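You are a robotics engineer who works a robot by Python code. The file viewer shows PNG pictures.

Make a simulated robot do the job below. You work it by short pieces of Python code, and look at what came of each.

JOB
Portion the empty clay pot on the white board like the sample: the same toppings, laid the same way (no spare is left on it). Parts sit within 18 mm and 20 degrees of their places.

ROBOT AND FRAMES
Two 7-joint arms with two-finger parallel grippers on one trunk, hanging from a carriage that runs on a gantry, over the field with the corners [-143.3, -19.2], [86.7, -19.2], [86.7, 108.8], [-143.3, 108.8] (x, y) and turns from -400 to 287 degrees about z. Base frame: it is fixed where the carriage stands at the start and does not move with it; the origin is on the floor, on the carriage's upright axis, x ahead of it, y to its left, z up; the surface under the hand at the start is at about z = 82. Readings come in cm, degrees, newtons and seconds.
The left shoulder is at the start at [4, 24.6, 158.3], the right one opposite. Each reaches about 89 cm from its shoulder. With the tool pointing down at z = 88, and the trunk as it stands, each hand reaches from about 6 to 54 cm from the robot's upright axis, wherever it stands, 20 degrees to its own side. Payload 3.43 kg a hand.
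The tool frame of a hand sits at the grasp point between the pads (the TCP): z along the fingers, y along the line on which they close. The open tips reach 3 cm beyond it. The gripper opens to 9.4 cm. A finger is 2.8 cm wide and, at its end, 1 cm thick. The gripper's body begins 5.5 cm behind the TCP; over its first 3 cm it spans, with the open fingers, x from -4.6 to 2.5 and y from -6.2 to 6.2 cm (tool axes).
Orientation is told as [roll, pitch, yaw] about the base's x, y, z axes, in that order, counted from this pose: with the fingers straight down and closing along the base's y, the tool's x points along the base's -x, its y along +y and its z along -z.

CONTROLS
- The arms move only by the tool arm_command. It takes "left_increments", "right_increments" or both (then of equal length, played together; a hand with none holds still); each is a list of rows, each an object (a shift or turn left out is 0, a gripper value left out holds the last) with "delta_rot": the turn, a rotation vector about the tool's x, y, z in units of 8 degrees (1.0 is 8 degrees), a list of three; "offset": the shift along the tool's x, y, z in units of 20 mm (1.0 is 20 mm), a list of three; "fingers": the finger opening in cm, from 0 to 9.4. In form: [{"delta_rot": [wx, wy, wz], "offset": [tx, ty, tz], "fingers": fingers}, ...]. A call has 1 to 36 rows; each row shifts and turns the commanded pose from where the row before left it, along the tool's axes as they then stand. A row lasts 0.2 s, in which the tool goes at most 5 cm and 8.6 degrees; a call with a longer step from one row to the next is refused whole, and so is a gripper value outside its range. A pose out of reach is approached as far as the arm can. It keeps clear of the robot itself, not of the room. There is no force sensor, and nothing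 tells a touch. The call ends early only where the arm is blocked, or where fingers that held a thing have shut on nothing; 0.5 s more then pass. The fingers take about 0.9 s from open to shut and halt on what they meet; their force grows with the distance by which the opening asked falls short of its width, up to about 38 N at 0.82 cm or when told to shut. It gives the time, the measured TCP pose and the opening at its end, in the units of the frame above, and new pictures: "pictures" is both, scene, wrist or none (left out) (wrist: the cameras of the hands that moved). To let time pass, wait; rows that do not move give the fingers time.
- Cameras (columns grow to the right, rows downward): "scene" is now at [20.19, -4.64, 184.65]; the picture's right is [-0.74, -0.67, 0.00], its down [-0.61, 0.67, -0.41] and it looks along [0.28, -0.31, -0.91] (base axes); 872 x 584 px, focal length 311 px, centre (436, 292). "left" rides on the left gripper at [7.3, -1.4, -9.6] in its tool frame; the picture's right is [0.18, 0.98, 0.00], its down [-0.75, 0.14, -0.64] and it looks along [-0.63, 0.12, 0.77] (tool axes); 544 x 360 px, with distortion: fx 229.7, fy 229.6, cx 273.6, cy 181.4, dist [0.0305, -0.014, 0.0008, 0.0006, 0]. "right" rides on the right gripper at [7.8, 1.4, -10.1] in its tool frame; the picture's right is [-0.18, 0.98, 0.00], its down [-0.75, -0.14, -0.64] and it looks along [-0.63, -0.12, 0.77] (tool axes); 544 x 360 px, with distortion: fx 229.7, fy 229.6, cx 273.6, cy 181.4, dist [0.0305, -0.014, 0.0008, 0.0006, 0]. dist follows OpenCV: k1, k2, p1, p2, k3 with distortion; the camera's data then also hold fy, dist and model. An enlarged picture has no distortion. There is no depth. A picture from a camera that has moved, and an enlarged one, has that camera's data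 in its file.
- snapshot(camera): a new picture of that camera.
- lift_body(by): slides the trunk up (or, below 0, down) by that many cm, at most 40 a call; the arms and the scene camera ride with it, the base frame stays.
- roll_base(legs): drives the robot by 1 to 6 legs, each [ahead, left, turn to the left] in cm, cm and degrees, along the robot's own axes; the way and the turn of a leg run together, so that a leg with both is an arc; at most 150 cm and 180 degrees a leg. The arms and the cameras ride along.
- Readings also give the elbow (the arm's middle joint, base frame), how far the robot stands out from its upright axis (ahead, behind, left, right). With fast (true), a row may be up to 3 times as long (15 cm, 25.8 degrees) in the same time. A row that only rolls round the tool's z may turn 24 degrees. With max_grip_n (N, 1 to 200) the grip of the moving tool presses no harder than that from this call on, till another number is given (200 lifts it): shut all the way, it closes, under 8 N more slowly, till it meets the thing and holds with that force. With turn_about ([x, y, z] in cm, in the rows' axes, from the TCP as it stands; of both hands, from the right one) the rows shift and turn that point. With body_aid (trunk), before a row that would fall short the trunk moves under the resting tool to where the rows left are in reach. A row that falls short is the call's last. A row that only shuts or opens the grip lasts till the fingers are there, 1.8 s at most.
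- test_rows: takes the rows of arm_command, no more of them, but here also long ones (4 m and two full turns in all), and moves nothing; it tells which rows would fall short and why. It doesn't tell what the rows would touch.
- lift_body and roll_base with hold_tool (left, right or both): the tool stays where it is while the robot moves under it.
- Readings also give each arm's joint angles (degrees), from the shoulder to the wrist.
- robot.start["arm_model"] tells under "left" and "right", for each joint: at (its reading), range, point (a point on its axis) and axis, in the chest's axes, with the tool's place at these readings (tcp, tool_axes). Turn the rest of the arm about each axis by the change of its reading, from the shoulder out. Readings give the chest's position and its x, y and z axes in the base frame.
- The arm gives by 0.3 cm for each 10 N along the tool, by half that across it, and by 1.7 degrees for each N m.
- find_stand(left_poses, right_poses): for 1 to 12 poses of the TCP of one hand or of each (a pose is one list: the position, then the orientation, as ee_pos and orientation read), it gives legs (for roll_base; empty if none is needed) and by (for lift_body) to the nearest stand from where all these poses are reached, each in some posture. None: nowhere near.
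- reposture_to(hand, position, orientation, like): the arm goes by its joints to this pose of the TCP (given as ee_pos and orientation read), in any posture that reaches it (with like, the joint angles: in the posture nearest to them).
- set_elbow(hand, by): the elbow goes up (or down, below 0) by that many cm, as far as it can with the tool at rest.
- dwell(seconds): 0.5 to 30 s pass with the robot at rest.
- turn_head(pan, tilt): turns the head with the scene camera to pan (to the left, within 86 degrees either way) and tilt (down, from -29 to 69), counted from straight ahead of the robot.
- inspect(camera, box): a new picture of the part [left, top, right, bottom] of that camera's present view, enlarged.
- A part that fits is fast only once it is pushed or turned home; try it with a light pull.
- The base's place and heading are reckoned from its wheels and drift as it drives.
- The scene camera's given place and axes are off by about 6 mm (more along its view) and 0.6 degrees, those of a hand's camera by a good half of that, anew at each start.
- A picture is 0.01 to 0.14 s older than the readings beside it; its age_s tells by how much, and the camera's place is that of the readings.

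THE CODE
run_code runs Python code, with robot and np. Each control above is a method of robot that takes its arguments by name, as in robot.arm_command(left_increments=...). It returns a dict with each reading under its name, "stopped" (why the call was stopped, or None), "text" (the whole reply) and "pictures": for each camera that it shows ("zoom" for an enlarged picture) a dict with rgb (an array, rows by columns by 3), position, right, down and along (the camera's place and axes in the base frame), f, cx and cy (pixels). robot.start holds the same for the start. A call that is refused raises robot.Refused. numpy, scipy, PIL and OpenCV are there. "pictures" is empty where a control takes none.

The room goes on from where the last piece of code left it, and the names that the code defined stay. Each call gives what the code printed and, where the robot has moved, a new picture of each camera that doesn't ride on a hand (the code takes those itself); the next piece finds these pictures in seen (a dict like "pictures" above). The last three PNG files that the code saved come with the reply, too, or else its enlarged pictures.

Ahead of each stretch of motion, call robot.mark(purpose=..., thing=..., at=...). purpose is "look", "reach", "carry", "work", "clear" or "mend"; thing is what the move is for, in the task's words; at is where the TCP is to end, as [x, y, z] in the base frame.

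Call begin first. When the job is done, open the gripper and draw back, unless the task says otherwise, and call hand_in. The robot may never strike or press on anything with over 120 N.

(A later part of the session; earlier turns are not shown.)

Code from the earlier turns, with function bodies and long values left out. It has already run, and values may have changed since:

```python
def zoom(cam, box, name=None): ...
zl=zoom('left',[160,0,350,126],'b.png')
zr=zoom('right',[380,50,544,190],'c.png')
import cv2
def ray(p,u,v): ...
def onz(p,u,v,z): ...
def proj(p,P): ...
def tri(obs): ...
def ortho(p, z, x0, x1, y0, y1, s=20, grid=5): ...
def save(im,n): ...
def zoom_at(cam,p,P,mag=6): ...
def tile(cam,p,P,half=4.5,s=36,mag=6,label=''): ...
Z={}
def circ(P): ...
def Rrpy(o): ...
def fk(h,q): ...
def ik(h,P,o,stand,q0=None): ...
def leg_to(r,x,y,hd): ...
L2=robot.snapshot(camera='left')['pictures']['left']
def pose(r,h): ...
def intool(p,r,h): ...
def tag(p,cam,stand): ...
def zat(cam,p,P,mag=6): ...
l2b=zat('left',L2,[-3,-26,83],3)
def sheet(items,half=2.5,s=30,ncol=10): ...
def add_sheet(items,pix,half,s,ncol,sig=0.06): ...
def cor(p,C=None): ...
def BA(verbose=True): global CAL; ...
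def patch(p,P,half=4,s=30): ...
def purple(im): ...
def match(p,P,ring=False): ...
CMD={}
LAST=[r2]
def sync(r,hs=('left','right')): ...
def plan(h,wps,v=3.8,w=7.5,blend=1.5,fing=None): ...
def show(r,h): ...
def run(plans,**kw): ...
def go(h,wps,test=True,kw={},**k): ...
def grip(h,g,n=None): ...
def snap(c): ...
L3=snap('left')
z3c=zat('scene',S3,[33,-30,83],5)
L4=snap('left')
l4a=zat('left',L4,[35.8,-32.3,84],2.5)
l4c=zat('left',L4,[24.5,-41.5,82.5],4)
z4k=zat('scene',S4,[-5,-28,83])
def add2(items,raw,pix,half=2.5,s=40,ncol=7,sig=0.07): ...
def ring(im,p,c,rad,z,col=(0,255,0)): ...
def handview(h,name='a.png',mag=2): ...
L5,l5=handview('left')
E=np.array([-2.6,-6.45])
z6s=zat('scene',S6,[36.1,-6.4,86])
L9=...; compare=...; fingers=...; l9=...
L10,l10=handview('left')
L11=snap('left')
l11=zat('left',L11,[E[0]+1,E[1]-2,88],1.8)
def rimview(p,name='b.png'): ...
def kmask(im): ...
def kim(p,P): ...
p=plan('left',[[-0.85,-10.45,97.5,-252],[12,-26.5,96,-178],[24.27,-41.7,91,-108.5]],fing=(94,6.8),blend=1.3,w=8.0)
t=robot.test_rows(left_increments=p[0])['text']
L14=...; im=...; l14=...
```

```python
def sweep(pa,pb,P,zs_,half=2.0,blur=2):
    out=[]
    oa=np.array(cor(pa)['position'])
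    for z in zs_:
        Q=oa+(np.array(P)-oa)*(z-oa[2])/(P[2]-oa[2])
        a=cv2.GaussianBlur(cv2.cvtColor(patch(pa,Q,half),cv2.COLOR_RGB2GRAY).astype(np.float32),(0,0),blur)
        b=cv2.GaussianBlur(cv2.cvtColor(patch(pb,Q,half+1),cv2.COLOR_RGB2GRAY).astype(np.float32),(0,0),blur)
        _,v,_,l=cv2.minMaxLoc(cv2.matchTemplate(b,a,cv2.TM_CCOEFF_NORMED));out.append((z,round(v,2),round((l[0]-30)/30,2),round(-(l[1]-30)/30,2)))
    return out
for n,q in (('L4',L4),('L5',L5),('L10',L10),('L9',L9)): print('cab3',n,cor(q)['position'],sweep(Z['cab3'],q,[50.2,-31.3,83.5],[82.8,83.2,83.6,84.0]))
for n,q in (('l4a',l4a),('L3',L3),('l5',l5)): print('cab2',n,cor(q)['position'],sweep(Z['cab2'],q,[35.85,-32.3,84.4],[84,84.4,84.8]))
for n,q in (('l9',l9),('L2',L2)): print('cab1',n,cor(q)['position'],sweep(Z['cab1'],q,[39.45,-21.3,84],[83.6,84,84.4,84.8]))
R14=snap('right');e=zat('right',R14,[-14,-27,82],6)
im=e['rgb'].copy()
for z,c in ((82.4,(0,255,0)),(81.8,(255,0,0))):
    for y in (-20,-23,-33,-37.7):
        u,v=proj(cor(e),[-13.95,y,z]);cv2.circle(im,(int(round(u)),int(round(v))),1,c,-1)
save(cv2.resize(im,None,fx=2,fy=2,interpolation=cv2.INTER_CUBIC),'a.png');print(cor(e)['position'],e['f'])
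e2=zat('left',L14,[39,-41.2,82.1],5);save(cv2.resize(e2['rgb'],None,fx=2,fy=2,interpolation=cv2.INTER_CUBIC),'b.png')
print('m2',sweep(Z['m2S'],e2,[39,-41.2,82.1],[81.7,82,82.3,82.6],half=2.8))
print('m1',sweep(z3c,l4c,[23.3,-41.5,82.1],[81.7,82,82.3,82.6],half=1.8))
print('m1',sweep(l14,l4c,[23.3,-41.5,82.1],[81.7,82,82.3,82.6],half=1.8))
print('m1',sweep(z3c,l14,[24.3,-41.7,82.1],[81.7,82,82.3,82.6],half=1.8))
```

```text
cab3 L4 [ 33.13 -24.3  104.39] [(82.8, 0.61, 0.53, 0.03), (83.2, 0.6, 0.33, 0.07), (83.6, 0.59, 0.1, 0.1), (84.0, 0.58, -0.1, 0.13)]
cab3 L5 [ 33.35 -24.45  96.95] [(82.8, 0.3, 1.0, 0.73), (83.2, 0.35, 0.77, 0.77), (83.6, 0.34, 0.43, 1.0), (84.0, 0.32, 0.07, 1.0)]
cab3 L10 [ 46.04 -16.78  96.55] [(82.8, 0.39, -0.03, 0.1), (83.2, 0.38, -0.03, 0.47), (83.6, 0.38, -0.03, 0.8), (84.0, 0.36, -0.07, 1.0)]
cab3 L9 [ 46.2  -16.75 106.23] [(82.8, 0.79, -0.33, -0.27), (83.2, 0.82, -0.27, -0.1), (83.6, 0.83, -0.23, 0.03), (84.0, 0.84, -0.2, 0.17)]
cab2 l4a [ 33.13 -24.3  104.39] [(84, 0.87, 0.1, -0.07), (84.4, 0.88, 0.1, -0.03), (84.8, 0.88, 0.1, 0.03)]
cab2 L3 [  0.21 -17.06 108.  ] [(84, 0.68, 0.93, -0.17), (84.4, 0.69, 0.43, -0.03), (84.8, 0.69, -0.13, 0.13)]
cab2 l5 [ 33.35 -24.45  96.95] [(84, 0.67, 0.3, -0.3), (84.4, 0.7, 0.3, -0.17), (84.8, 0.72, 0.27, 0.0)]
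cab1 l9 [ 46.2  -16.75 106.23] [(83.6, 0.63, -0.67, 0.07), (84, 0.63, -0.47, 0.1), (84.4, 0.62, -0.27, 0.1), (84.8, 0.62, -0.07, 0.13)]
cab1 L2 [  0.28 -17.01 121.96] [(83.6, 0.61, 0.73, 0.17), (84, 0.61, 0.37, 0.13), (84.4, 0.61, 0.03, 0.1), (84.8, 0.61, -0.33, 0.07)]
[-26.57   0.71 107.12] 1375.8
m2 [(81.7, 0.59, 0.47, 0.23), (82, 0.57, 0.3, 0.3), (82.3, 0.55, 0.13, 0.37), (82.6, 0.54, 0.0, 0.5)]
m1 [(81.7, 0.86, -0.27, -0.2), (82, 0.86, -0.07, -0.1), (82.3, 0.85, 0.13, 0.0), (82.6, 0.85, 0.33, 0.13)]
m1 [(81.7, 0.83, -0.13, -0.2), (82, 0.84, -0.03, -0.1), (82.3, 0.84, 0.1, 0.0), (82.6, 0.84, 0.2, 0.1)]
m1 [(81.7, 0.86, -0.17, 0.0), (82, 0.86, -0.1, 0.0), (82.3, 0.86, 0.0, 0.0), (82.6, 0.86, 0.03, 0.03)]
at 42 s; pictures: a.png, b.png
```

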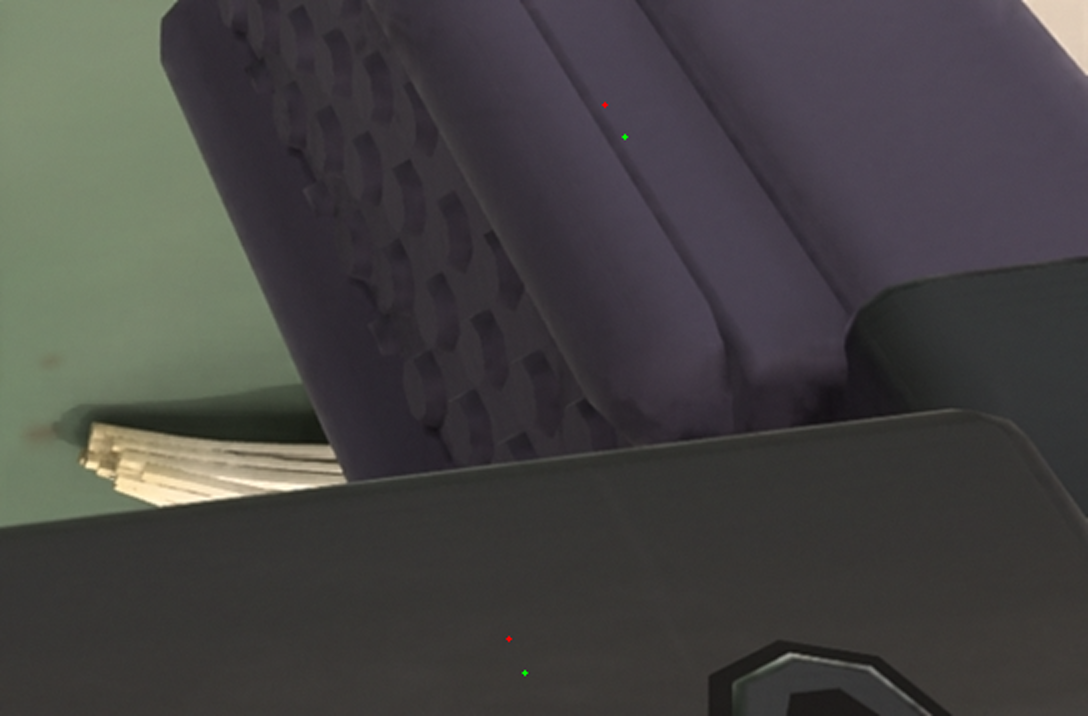

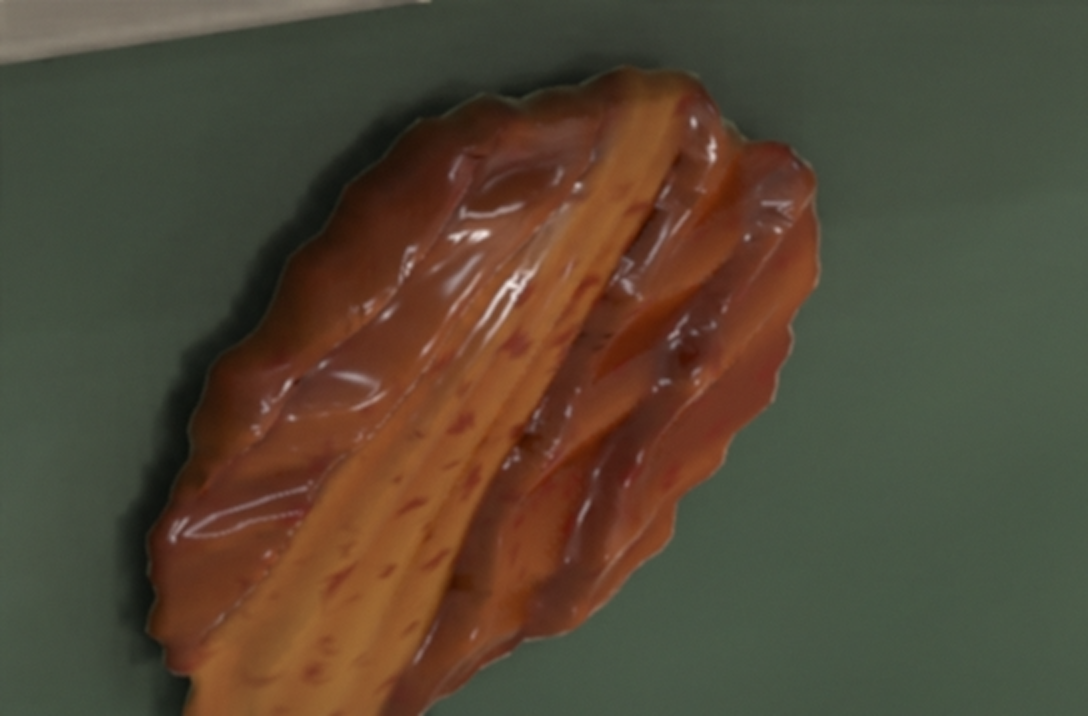

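```python
r=go('left',[[24.55,-41.85,84.8,-108.5]],v=2.2)
L15,l15=handview('left','a.png')
r=grip('left',0,6)
L16,l16=handview('left','b.png')
for q in (l9,L10,zr,zl): print(cor(q)['position'],sweep(z6s,q,[38.1,-10.3,86.1],[85.6,85.9,86.2,86.5],half=1.8))
```

```text
left t 43.5 pos [24.27, -41.63, 84.9] cmd [ 24.55 -41.85  84.8 ] ori [0.0, 0.3, -108.7] gap 6.76 q [60.1, 11.3, -98.3, 33.8, -58.1, -5.0, 95.3] stopped None
left t 46.2 pos [24.48, -41.78, 84.95] cmd [ 24.55 -41.85  84.8 ] ori [0.1, 0.0, -108.5] gap 4.63 q [60.0, 11.6, -98.1, 34.1, -57.9, -5.2, 95.5] stopped None
[ 46.2  -16.75 106.23] [(85.6, 0.75, -0.63, 0.13), (85.9, 0.75, -0.4, 0.03), (86.2, 0.75, -0.13, -0.07), (86.5, 0.75, 0.1, -0.17)]
[ 46.04 -16.78  96.55] [(85.6, 0.7, -0.77, 0.37), (85.9, 0.69, -0.4, 0.13), (86.2, 0.68, -0.03, -0.07), (86.5, 0.67, 0.37, -0.27)]
[ 13.59 -31.6  121.11] [(85.6, 0.83, 0.33, 0.5), (85.9, 0.82, 0.23, 0.3), (86.2, 0.82, 0.17, 0.13), (86.5, 0.82, 0.07, -0.07)]
[ 30.93  -4.76 122.05] [(85.6, 0.94, -0.13, -0.03), (85.9, 0.94, -0.07, 0.0), (86.2, 0.94, 0.0, 0.07), (86.5, 0.94, 0.07, 0.1)]
at 46 s; pictures: scene, a.png, b.png
```

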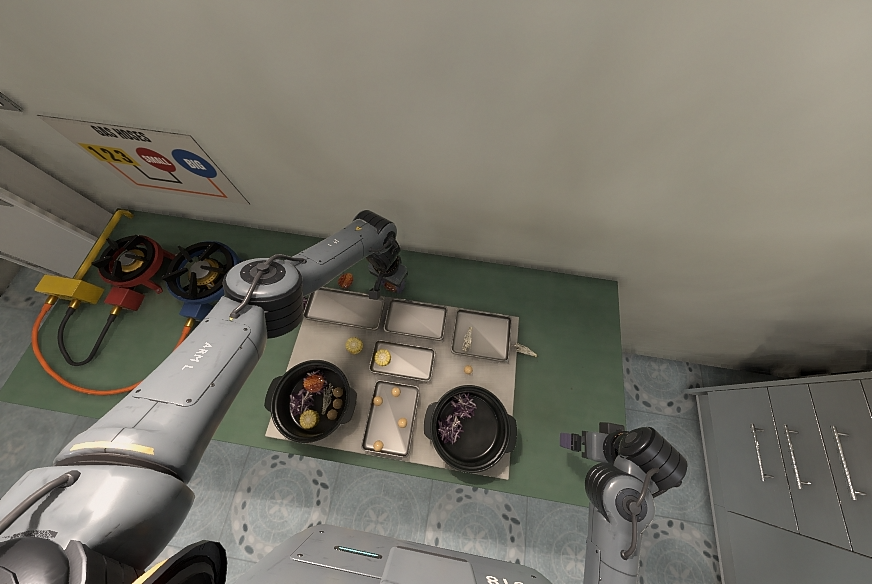

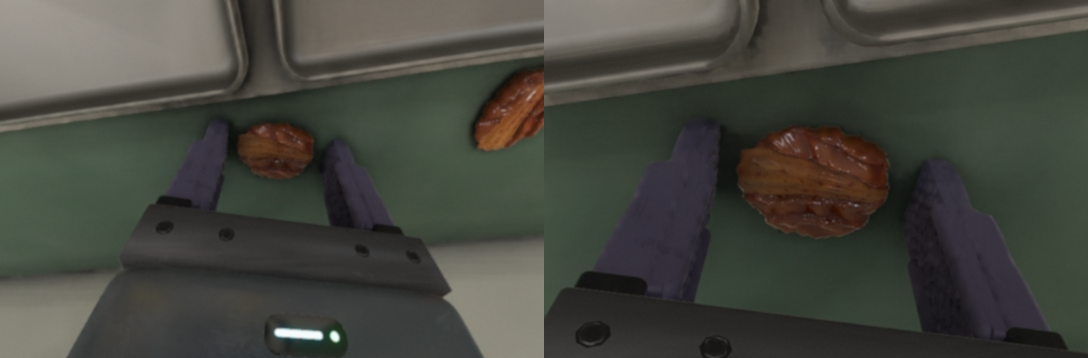

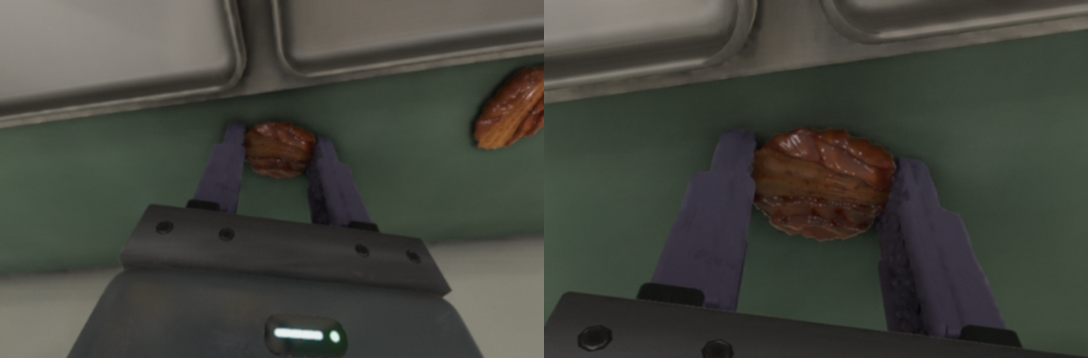

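```python
robot.mark(purpose='carry',thing='red kimchi leaf',at=[-1.0,-10.3,89.0])
p=plan('left',[[24.55,-41.85,91,-108.5],[12,-26.5,96,-180],[-0.85,-10.45,95.5,-251]],blend=1.3,w=7.8,v=3.3)
t=robot.test_rows(left_increments=p[0])['text'];print(t,len(p[0]))
if t.startswith('every'):
    r=run({'left':p})
    L17=snap('left');l17=zat('left',L17,[E[0]+1,E[1]-2,88],1.8)
    save(cv2.resize(l17['rgb'],None,fx=2,fy=2,interpolation=cv2.INTER_CUBIC),'a.png');rimview(l17)
    pos=np.array(r['left_ee_pos'])
    save(np.hstack([patch(l17,pos-[0,0,2.75],4,40),patch(z6s,[38.1,-10.3,86.25],4,40)]),'c.png')
```

```text
every row is in reach 23
left t 51.2 pos [-1.17, -10.33, 95.35] cmd [ -0.85 -10.45  95.5 ] ori [-0.4, -0.1, 109.0] gap 4.64 q [71.5, -6.2, -116.5, 99.1, -68.9, -21.8, 35.3] stopped None
at 51 s; pictures: scene, a.png, b.png, c.png
```

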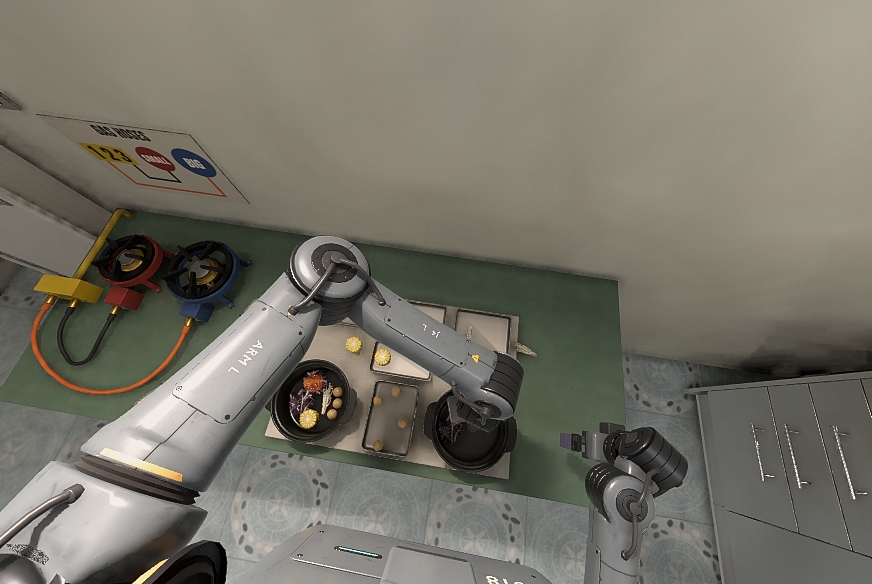

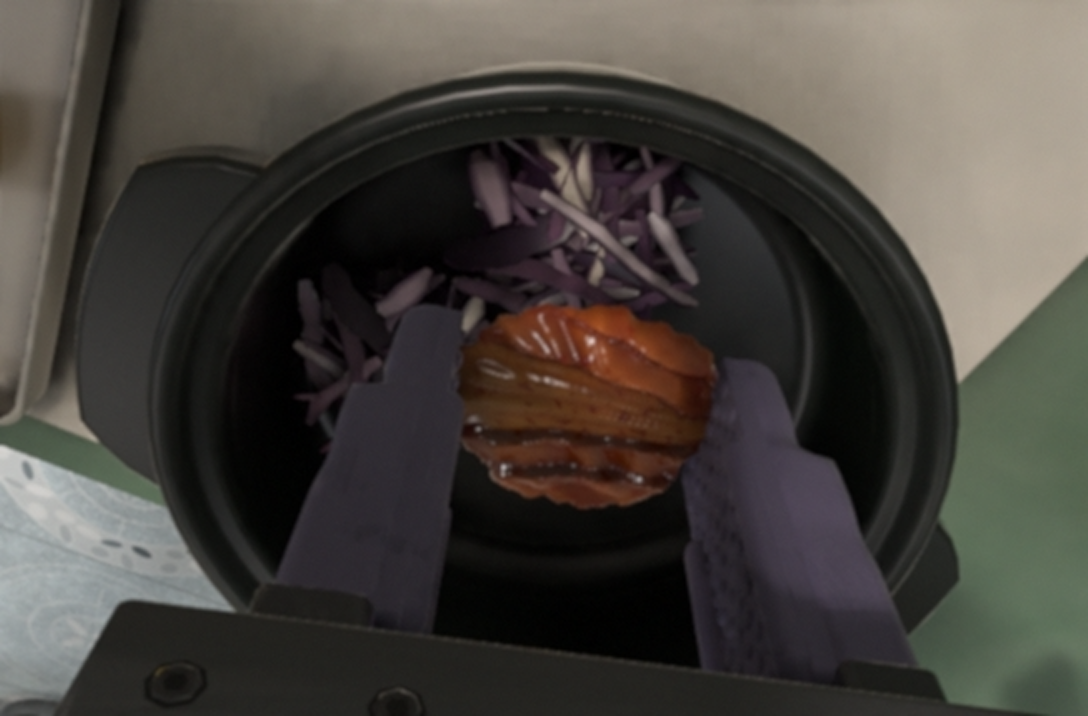

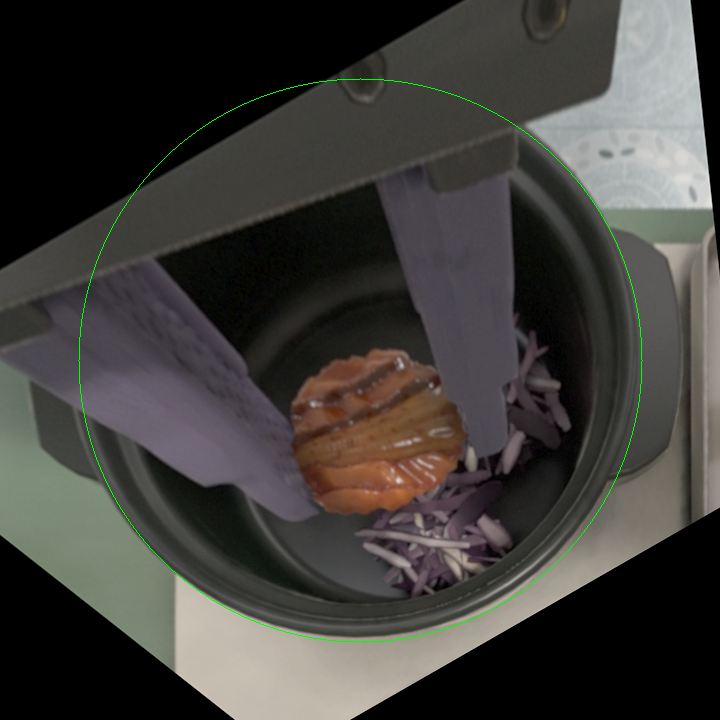

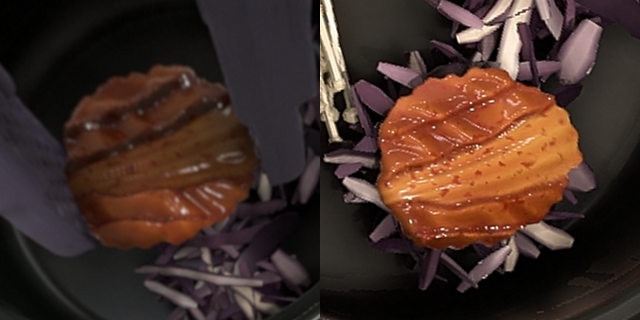

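```python
r=go('left',[[-0.8,-10.35,88.97,-251]],v=2.2)
L18,l18=handview('left','a.png')
robot.mark(purpose='clear',thing='red kimchi leaf',at=[-0.8,-10.35,96])
r=grip('left',5.5)
L19,l19=handview('left','b.png')
```

```text
left t 52.6 pos [-0.76, -10.09, 88.9] cmd [ -0.8  -10.35  88.97] ori [-0.3, 0.0, 109.1] gap 4.64 q [65.5, -7.3, -122.7, 89.7, -60.7, -24.0, 27.7] stopped None
left t 53.4 pos [-0.76, -10.1, 88.9] cmd [ -0.8  -10.35  88.97] ori [-0.3, 0.0, 109.1] gap 5.56 q [65.5, -7.3, -122.7, 89.7, -60.7, -24.0, 27.7] stopped None
at 53 s; pictures: scene, a.png, b.png
```

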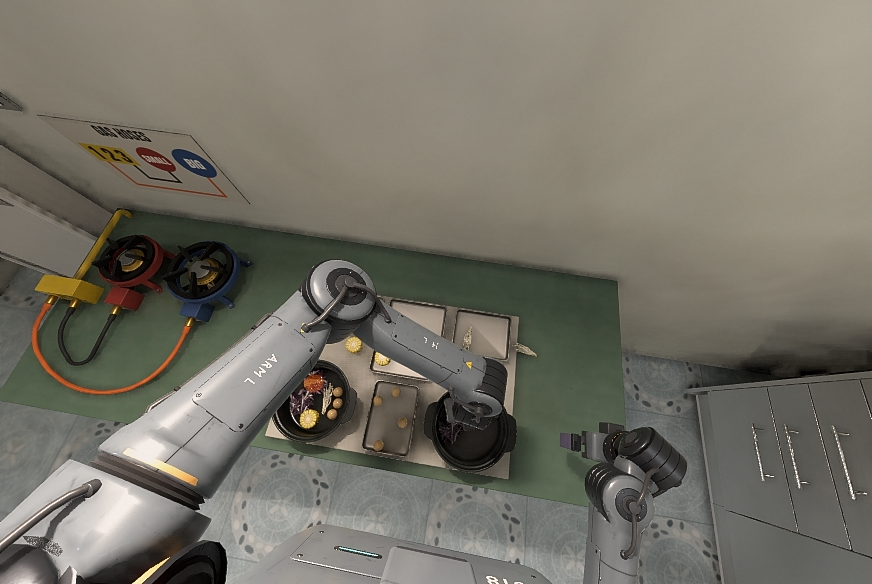

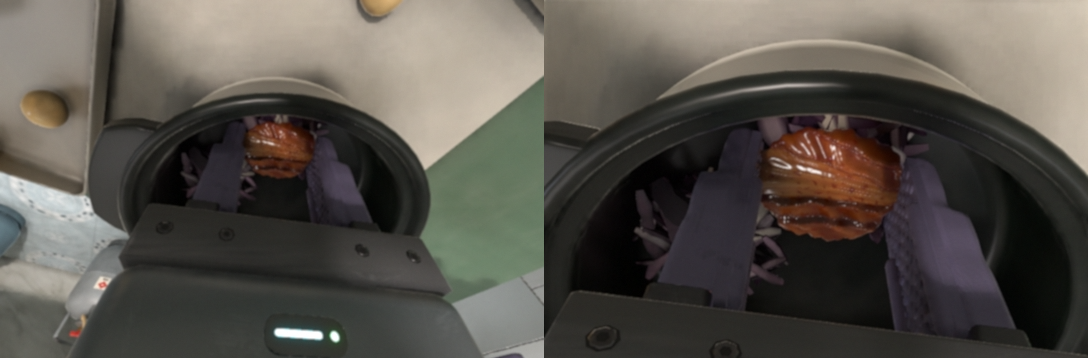

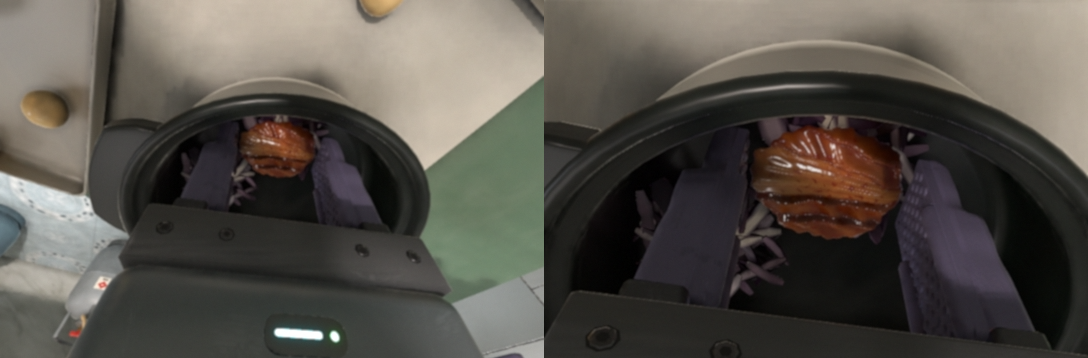

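```python
robot.mark(purpose='reach',thing='corn piece',at=[30.8,-21.73,86.7])
p=plan('left',[[-0.8,-10.35,97,-251],[30.8,-21.75,95,-259]],fing=(94,6.0),blend=1.3)
t=robot.test_rows(left_increments=p[0])['text'];print(t,len(p[0]))
if t.startswith('every'):
    r=run({'left':p})
    L20=snap('left');l20=zat('left',L20,[30.8,-21.7,85],2.2);S20=snap('scene');z20e=zat('scene',S20,[*E,86])
    im=l20['rgb'].copy();fingers(im,l20,[30.8,-21.73,86.7],-259,6.0);ring(im,l20,[30.8,-21.73],2.1,85.25)
    save(cv2.resize(im,None,fx=2,fy=2,interpolation=cv2.INTER_CUBIC),'a.png');compare(z20e,z=86.2)
    print(sweep(z3c,l20,[30.8,-21.73,85.25],[85,85.25,85.5],half=1.8))
```

```text
every row is in reach 13
left t 56.5 pos [30.85, -21.72, 94.85] cmd [ 30.8  -21.75  95.  ] ori [0.0, -0.2, 101.3] gap 6.03 q [80.2, 48.0, -123.6, 110.4, -52.9, -19.3, -20.0] stopped None
[(85, 0.55, -0.33, 0.27), (85.25, 0.57, -0.2, 0.13), (85.5, 0.58, -0.1, -0.03)]
at 56 s; pictures: scene, a.png, b.png
```

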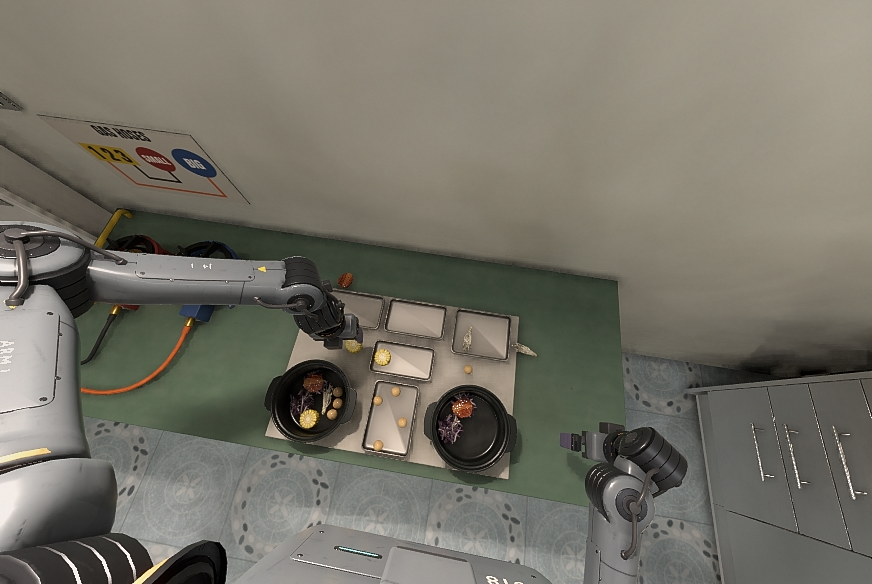

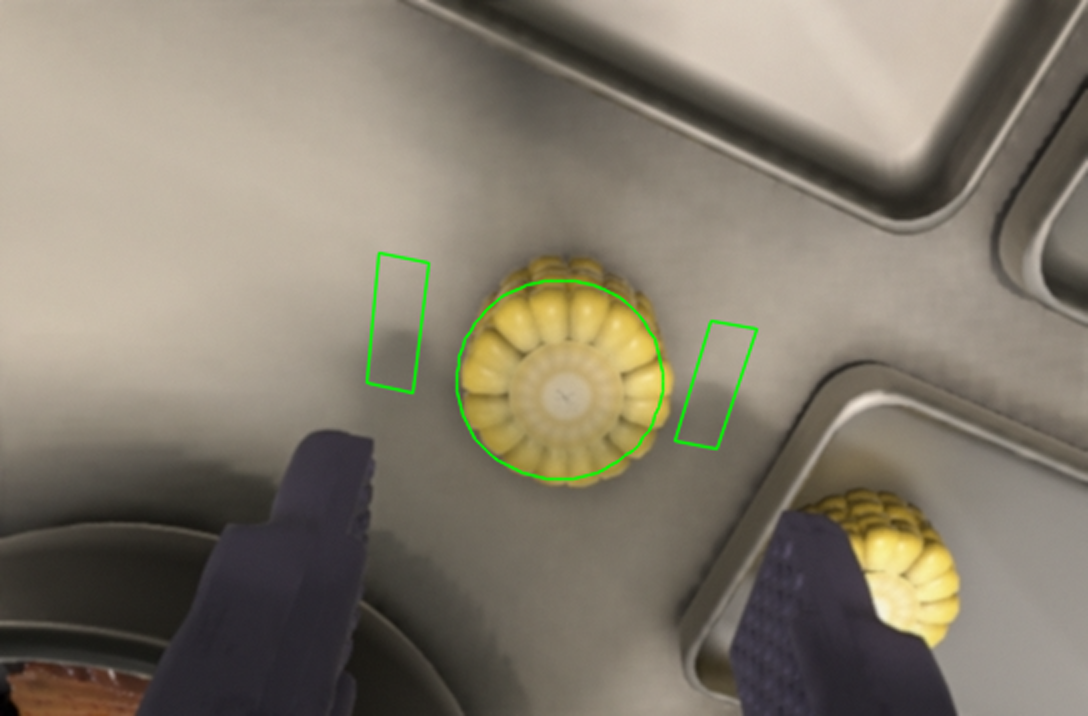

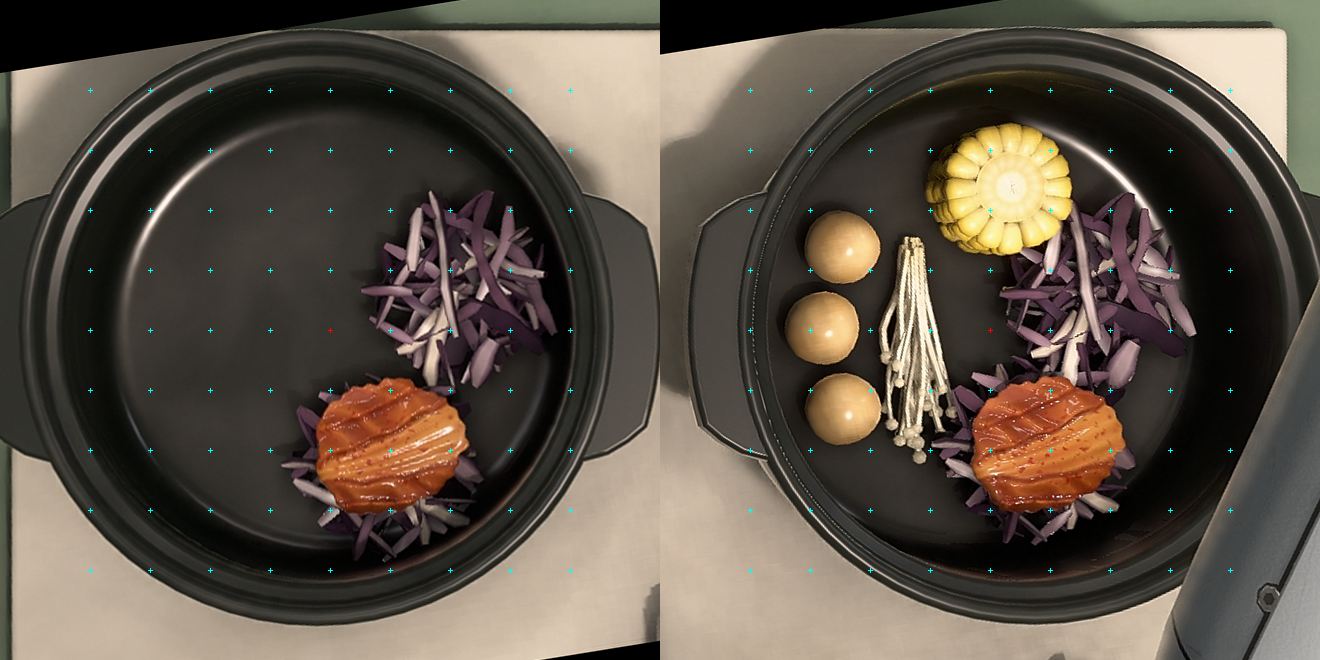

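```python
r=go('left',[[30.62,-21.7,86.75,-259]],v=3)
r=grip('left',0,7);zc=r['left_ee_pos'][2]
L21,l21=handview('left','c.png')
assert 3.6<r['left_finger_gap']<4.7
robot.mark(purpose='carry',thing='corn piece',at=[-2.5,-1.7,87.85])
p=plan('left',[[30.62,-21.7,97,-259],[-2.5,-1.75,96.5,-259]],blend=1.4)
t=robot.test_rows(left_increments=p[0]+[{'offset':[0,0,4.35]}])['text'];print(t,len(p[0]))
if t.startswith('every'):
    r=run({'left':p})
    L22=snap('left');l22=zat('left',L22,[E[0],E[1]+3,88],1.6)
    im=l22['rgb'].copy();fingers(im,l22,[*r['left_ee_pos'][:2],87.85],-259,4.8)
    save(cv2.resize((255*(im/255.)**0.75).astype(np.uint8),None,fx=2,fy=2,interpolation=cv2.INTER_CUBIC),'a.png');rimview(l22)
```

```text
left t 58.0 pos [30.52, -21.57, 86.6] cmd [ 30.62 -21.7   86.75] ori [-0.1, -0.2, 100.9] gap 6.03 q [69.8, 41.9, -124.5, 97.5, -43.5, -20.2, -26.6] stopped None
left t 59.9 pos [30.51, -21.58, 86.59] cmd [ 30.62 -21.7   86.75] ori [-0.1, -0.2, 100.9] gap 4.11 q [69.8, 41.9, -124.5, 97.4, -43.4, -20.2, -26.6] stopped None
every row is in reach 15
left t 63.3 pos [-2.56, -1.53, 96.59] cmd [-2.5  -1.75 96.5 ] ori [-0.1, -0.2, 100.9] gap 4.11 q [66.9, -13.8, -117.1, 104.8, -75.1, -26.8, 42.2] stopped None
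at 63 s; pictures: scene, c.png, a.png, b.png
```

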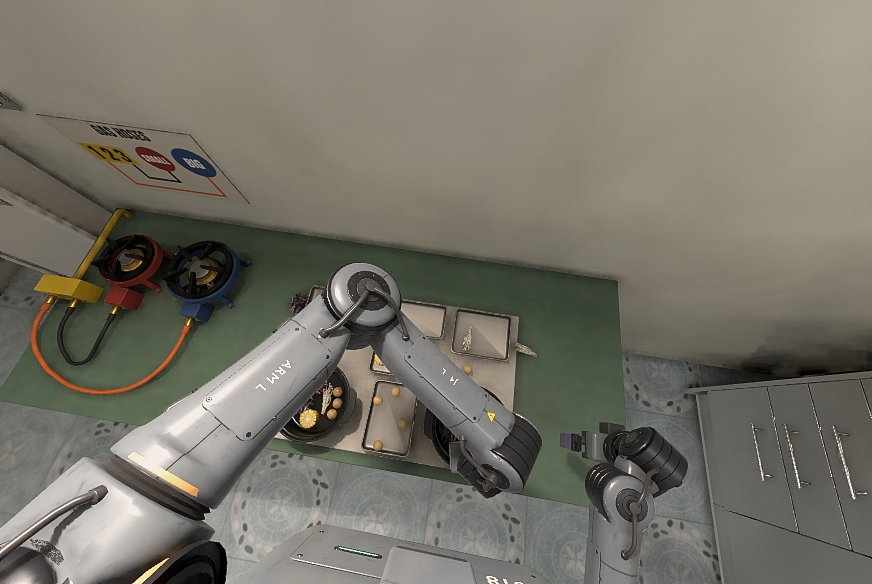

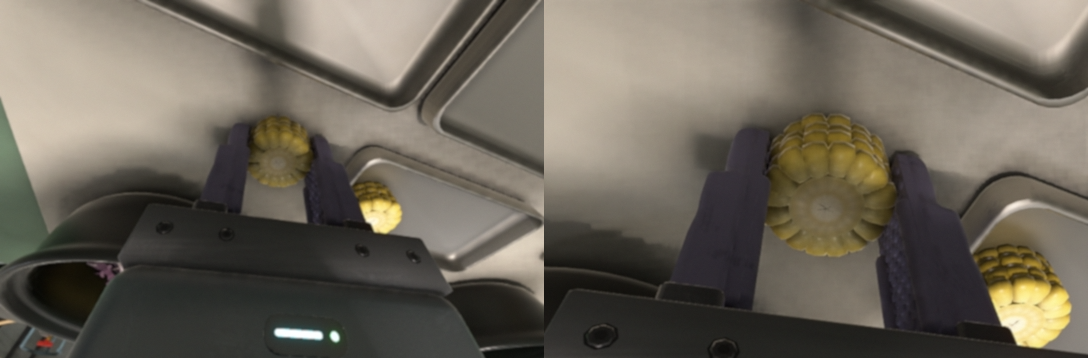

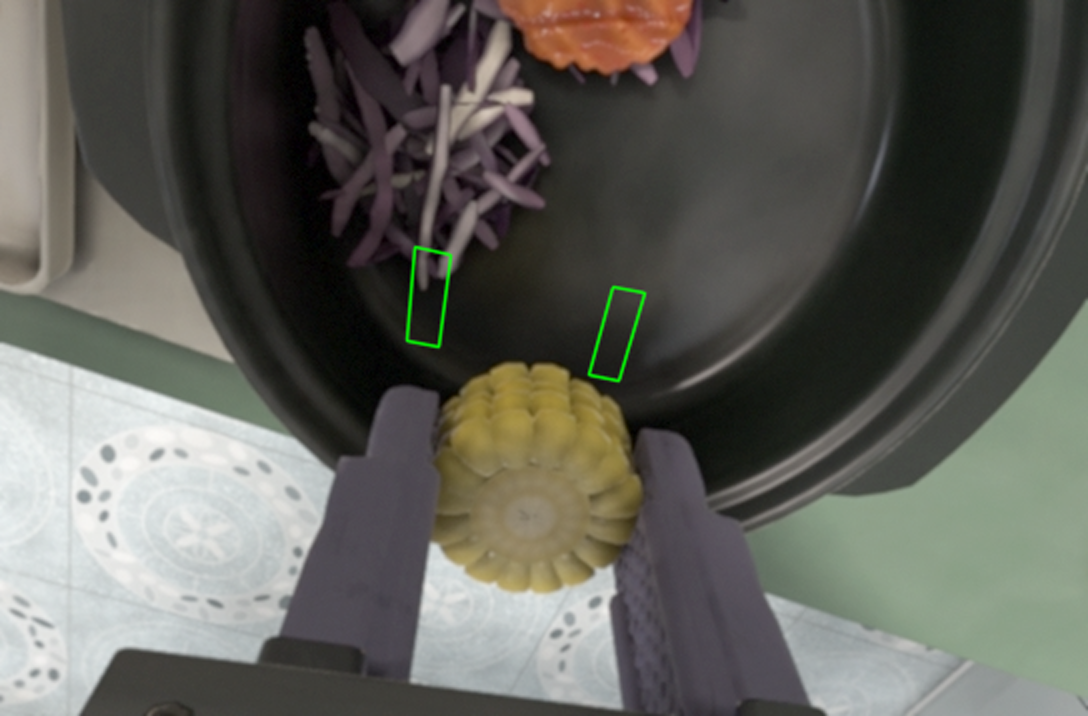

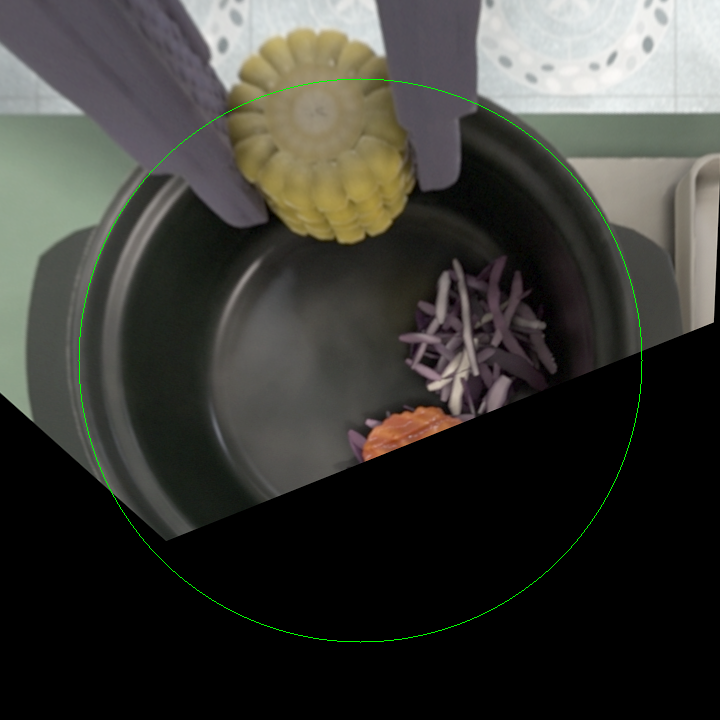

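```python
print(match(l22,[1.6,-4.9,85.5]))
r=go('left',[[-2.6,-1.75,87.7,-258]],v=2.6)
L23,l23=handview('left','a.png')
robot.mark(purpose='clear',thing='corn piece',at=[-2.6,-1.75,97])
r=grip('left',4.75)
L24,l24=handview('left','b.png')
save(np.hstack([ortho(cor(z4k),83.3,-6,6,-34,-22,s=40,grid=2),ortho(cor(z6s),84.1,28,40,-13,-1,s=40,grid=2),ortho(cor(z4k),82.6,-22,-10,-34,-22,s=40,grid=2)]),'c.png')
```

```text
[(0.76, -166, 1.73, -4.77), (0.73, -168, 1.77, -4.8)]
left t 64.8 pos [-2.66, -1.74, 87.6] cmd [-2.6  -1.75 87.7 ] ori [-0.2, -0.3, 101.8] gap 4.11 q [54.3, -10.4, -120.3, 90.0, -67.2, -34.8, 25.5] stopped None
left t 65.4 pos [-2.65, -1.75, 87.59] cmd [-2.6  -1.75 87.7 ] ori [-0.2, -0.3, 101.8] gap 4.79 q [54.3, -10.4, -120.4, 90.0, -67.1, -34.8, 25.5] stopped None
at 65 s; pictures: scene, a.png, b.png, c.png
```

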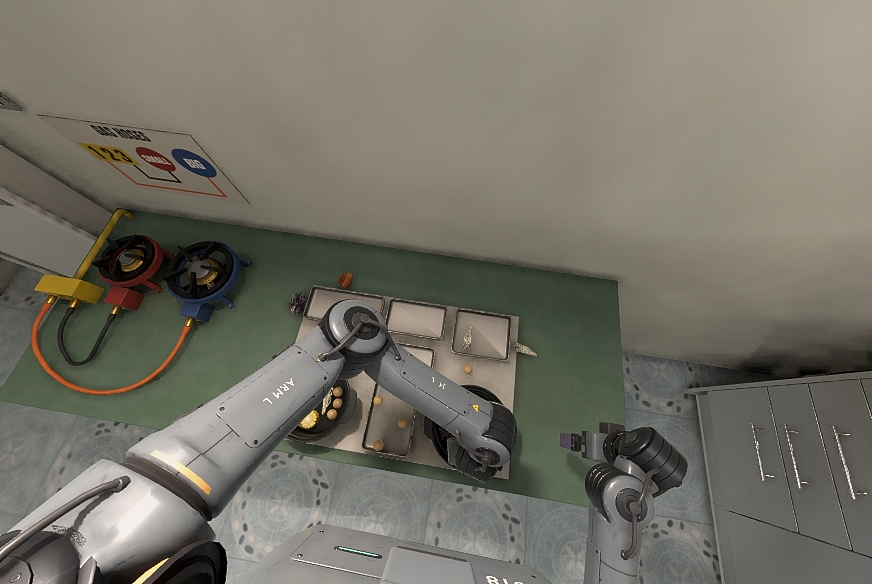

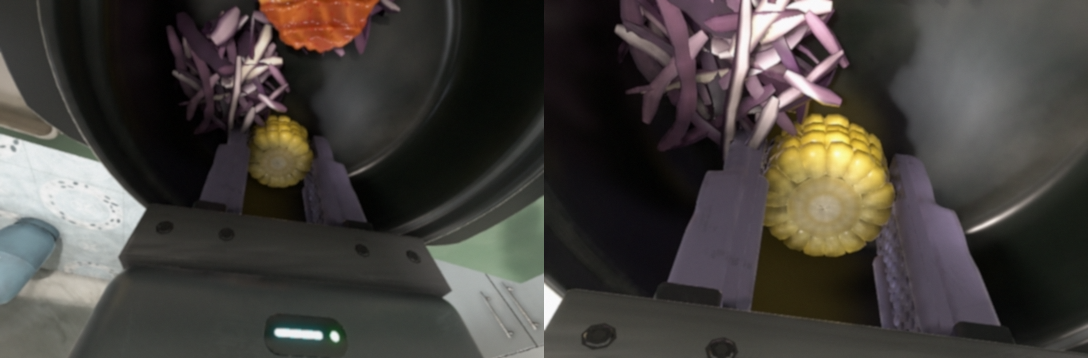

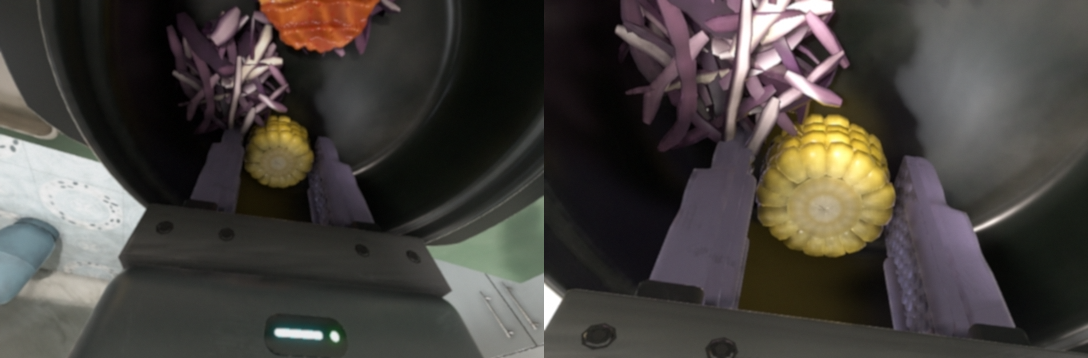

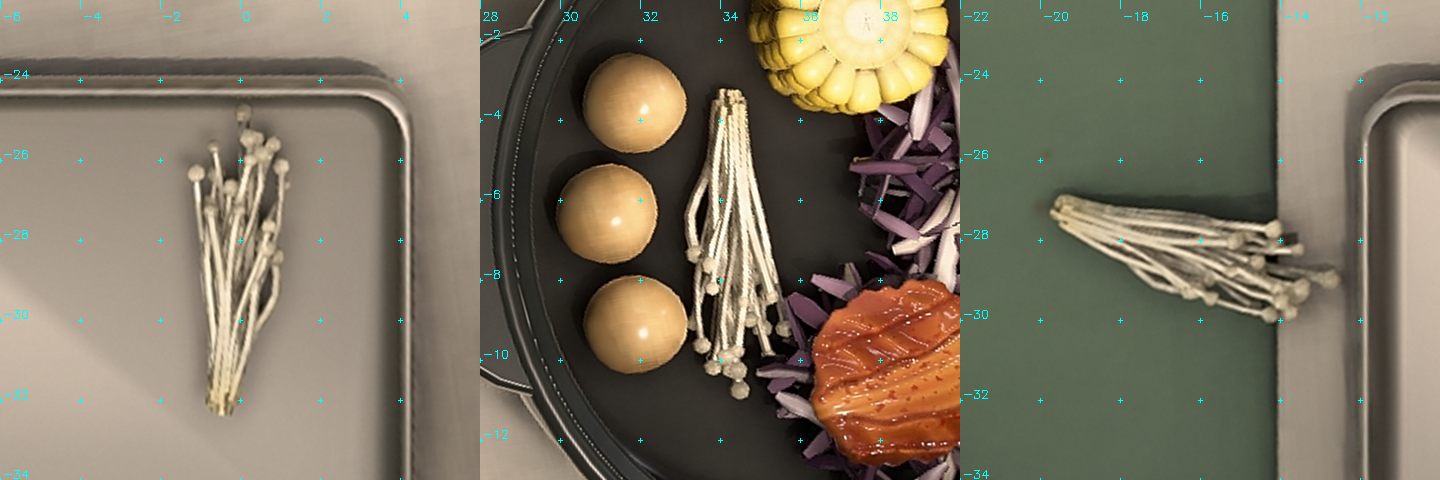

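```python
sync(LAST[0],('right',));print(CMD['right'][0])
robot.mark(purpose='reach',thing='enoki bunch (right hand); the left hand goes on to the balls',at=[-16.6,-28.05,85.0])
pl=plan('left',[[-2.6,-1.75,97.5,-258],[16.96,-11.45,95.5,-270]],fing=(94,4.2),blend=1.3,v=3)
pr=plan('right',[[-16.6,-28.05,92,-12]],fing=4.5)
t=robot.test_rows(left_increments=pl[0]+[{'offset':[0,0,0]}]*(max(0,len(pr[0])-len(pl[0]))),right_increments=pr[0]+[{'offset':[0,0,0]}]*(max(0,len(pl[0])-len(pr[0]))))['text'];print(t,len(pl[0]),len(pr[0]))
if t.startswith('every'):
    r=run({'left':pl,'right':pr})
    R25=snap('right');r25=zat('right',R25,[-16.3,-28.1,82.5],3);S25=snap('scene');z25e=zat('scene',S25,[*E,86])
    im=r25['rgb'].copy();fingers(im,r25,[-16.6,-28.05,85],-12,4.5)
    L25=snap('left');l25=zat('left',L25,[16.96,-11.45,84.1],3);im2=l25['rgb'].copy();fingers(im2,l25,[16.96,-11.45,86.6],-270,4.2);ring(im2,l25,[16.96,-11.48],1.22,84.1)
    save(cv2.resize(np.vstack([im,im2]),None,fx=1.6,fy=1.6,interpolation=cv2.INTER_CUBIC),'a.png');compare(z25e,z=86.3)
    save(np.vstack([np.hstack([ortho(cor(q),82.5,-21,-11,-31.5,-25,s=60,grid=1) for q in qq]) for qq in ((r25,z4k),(L3,l2b))]),'c.png')
    print([cor(q)['position'] for q in (r25,z4k,L3,l2b)])
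```

```text
[-27.95  -6.75  97.31]
every row is in reach 13 13
left t 68.5 pos [16.87, -11.39, 95.41] cmd [ 16.96 -11.45  95.5 ] ori [0.0, 0.0, 90.2] gap 4.2 q [75.3, 24.6, -123.7, 120.3, -60.5, -30.9, 2.6] stopped None
right t 68.5 pos [-16.61, -28.11, 92.02] cmd [-16.6  -28.05  92.  ] ori [-0.1, 0.0, -11.8] gap 4.54 q [-1.4, 0.2, -5.1, 97.3, 1.0, -95.7, -74.8] stopped None
[array([-23.89, -25.16, 101.8 ]), array([  6.6 ,  -7.9 , 169.71]), array([  0.21, -17.06, 108.  ]), array([  0.28, -17.01, 121.96])]
at 68 s; pictures: scene, a.png, b.png, c.png
```

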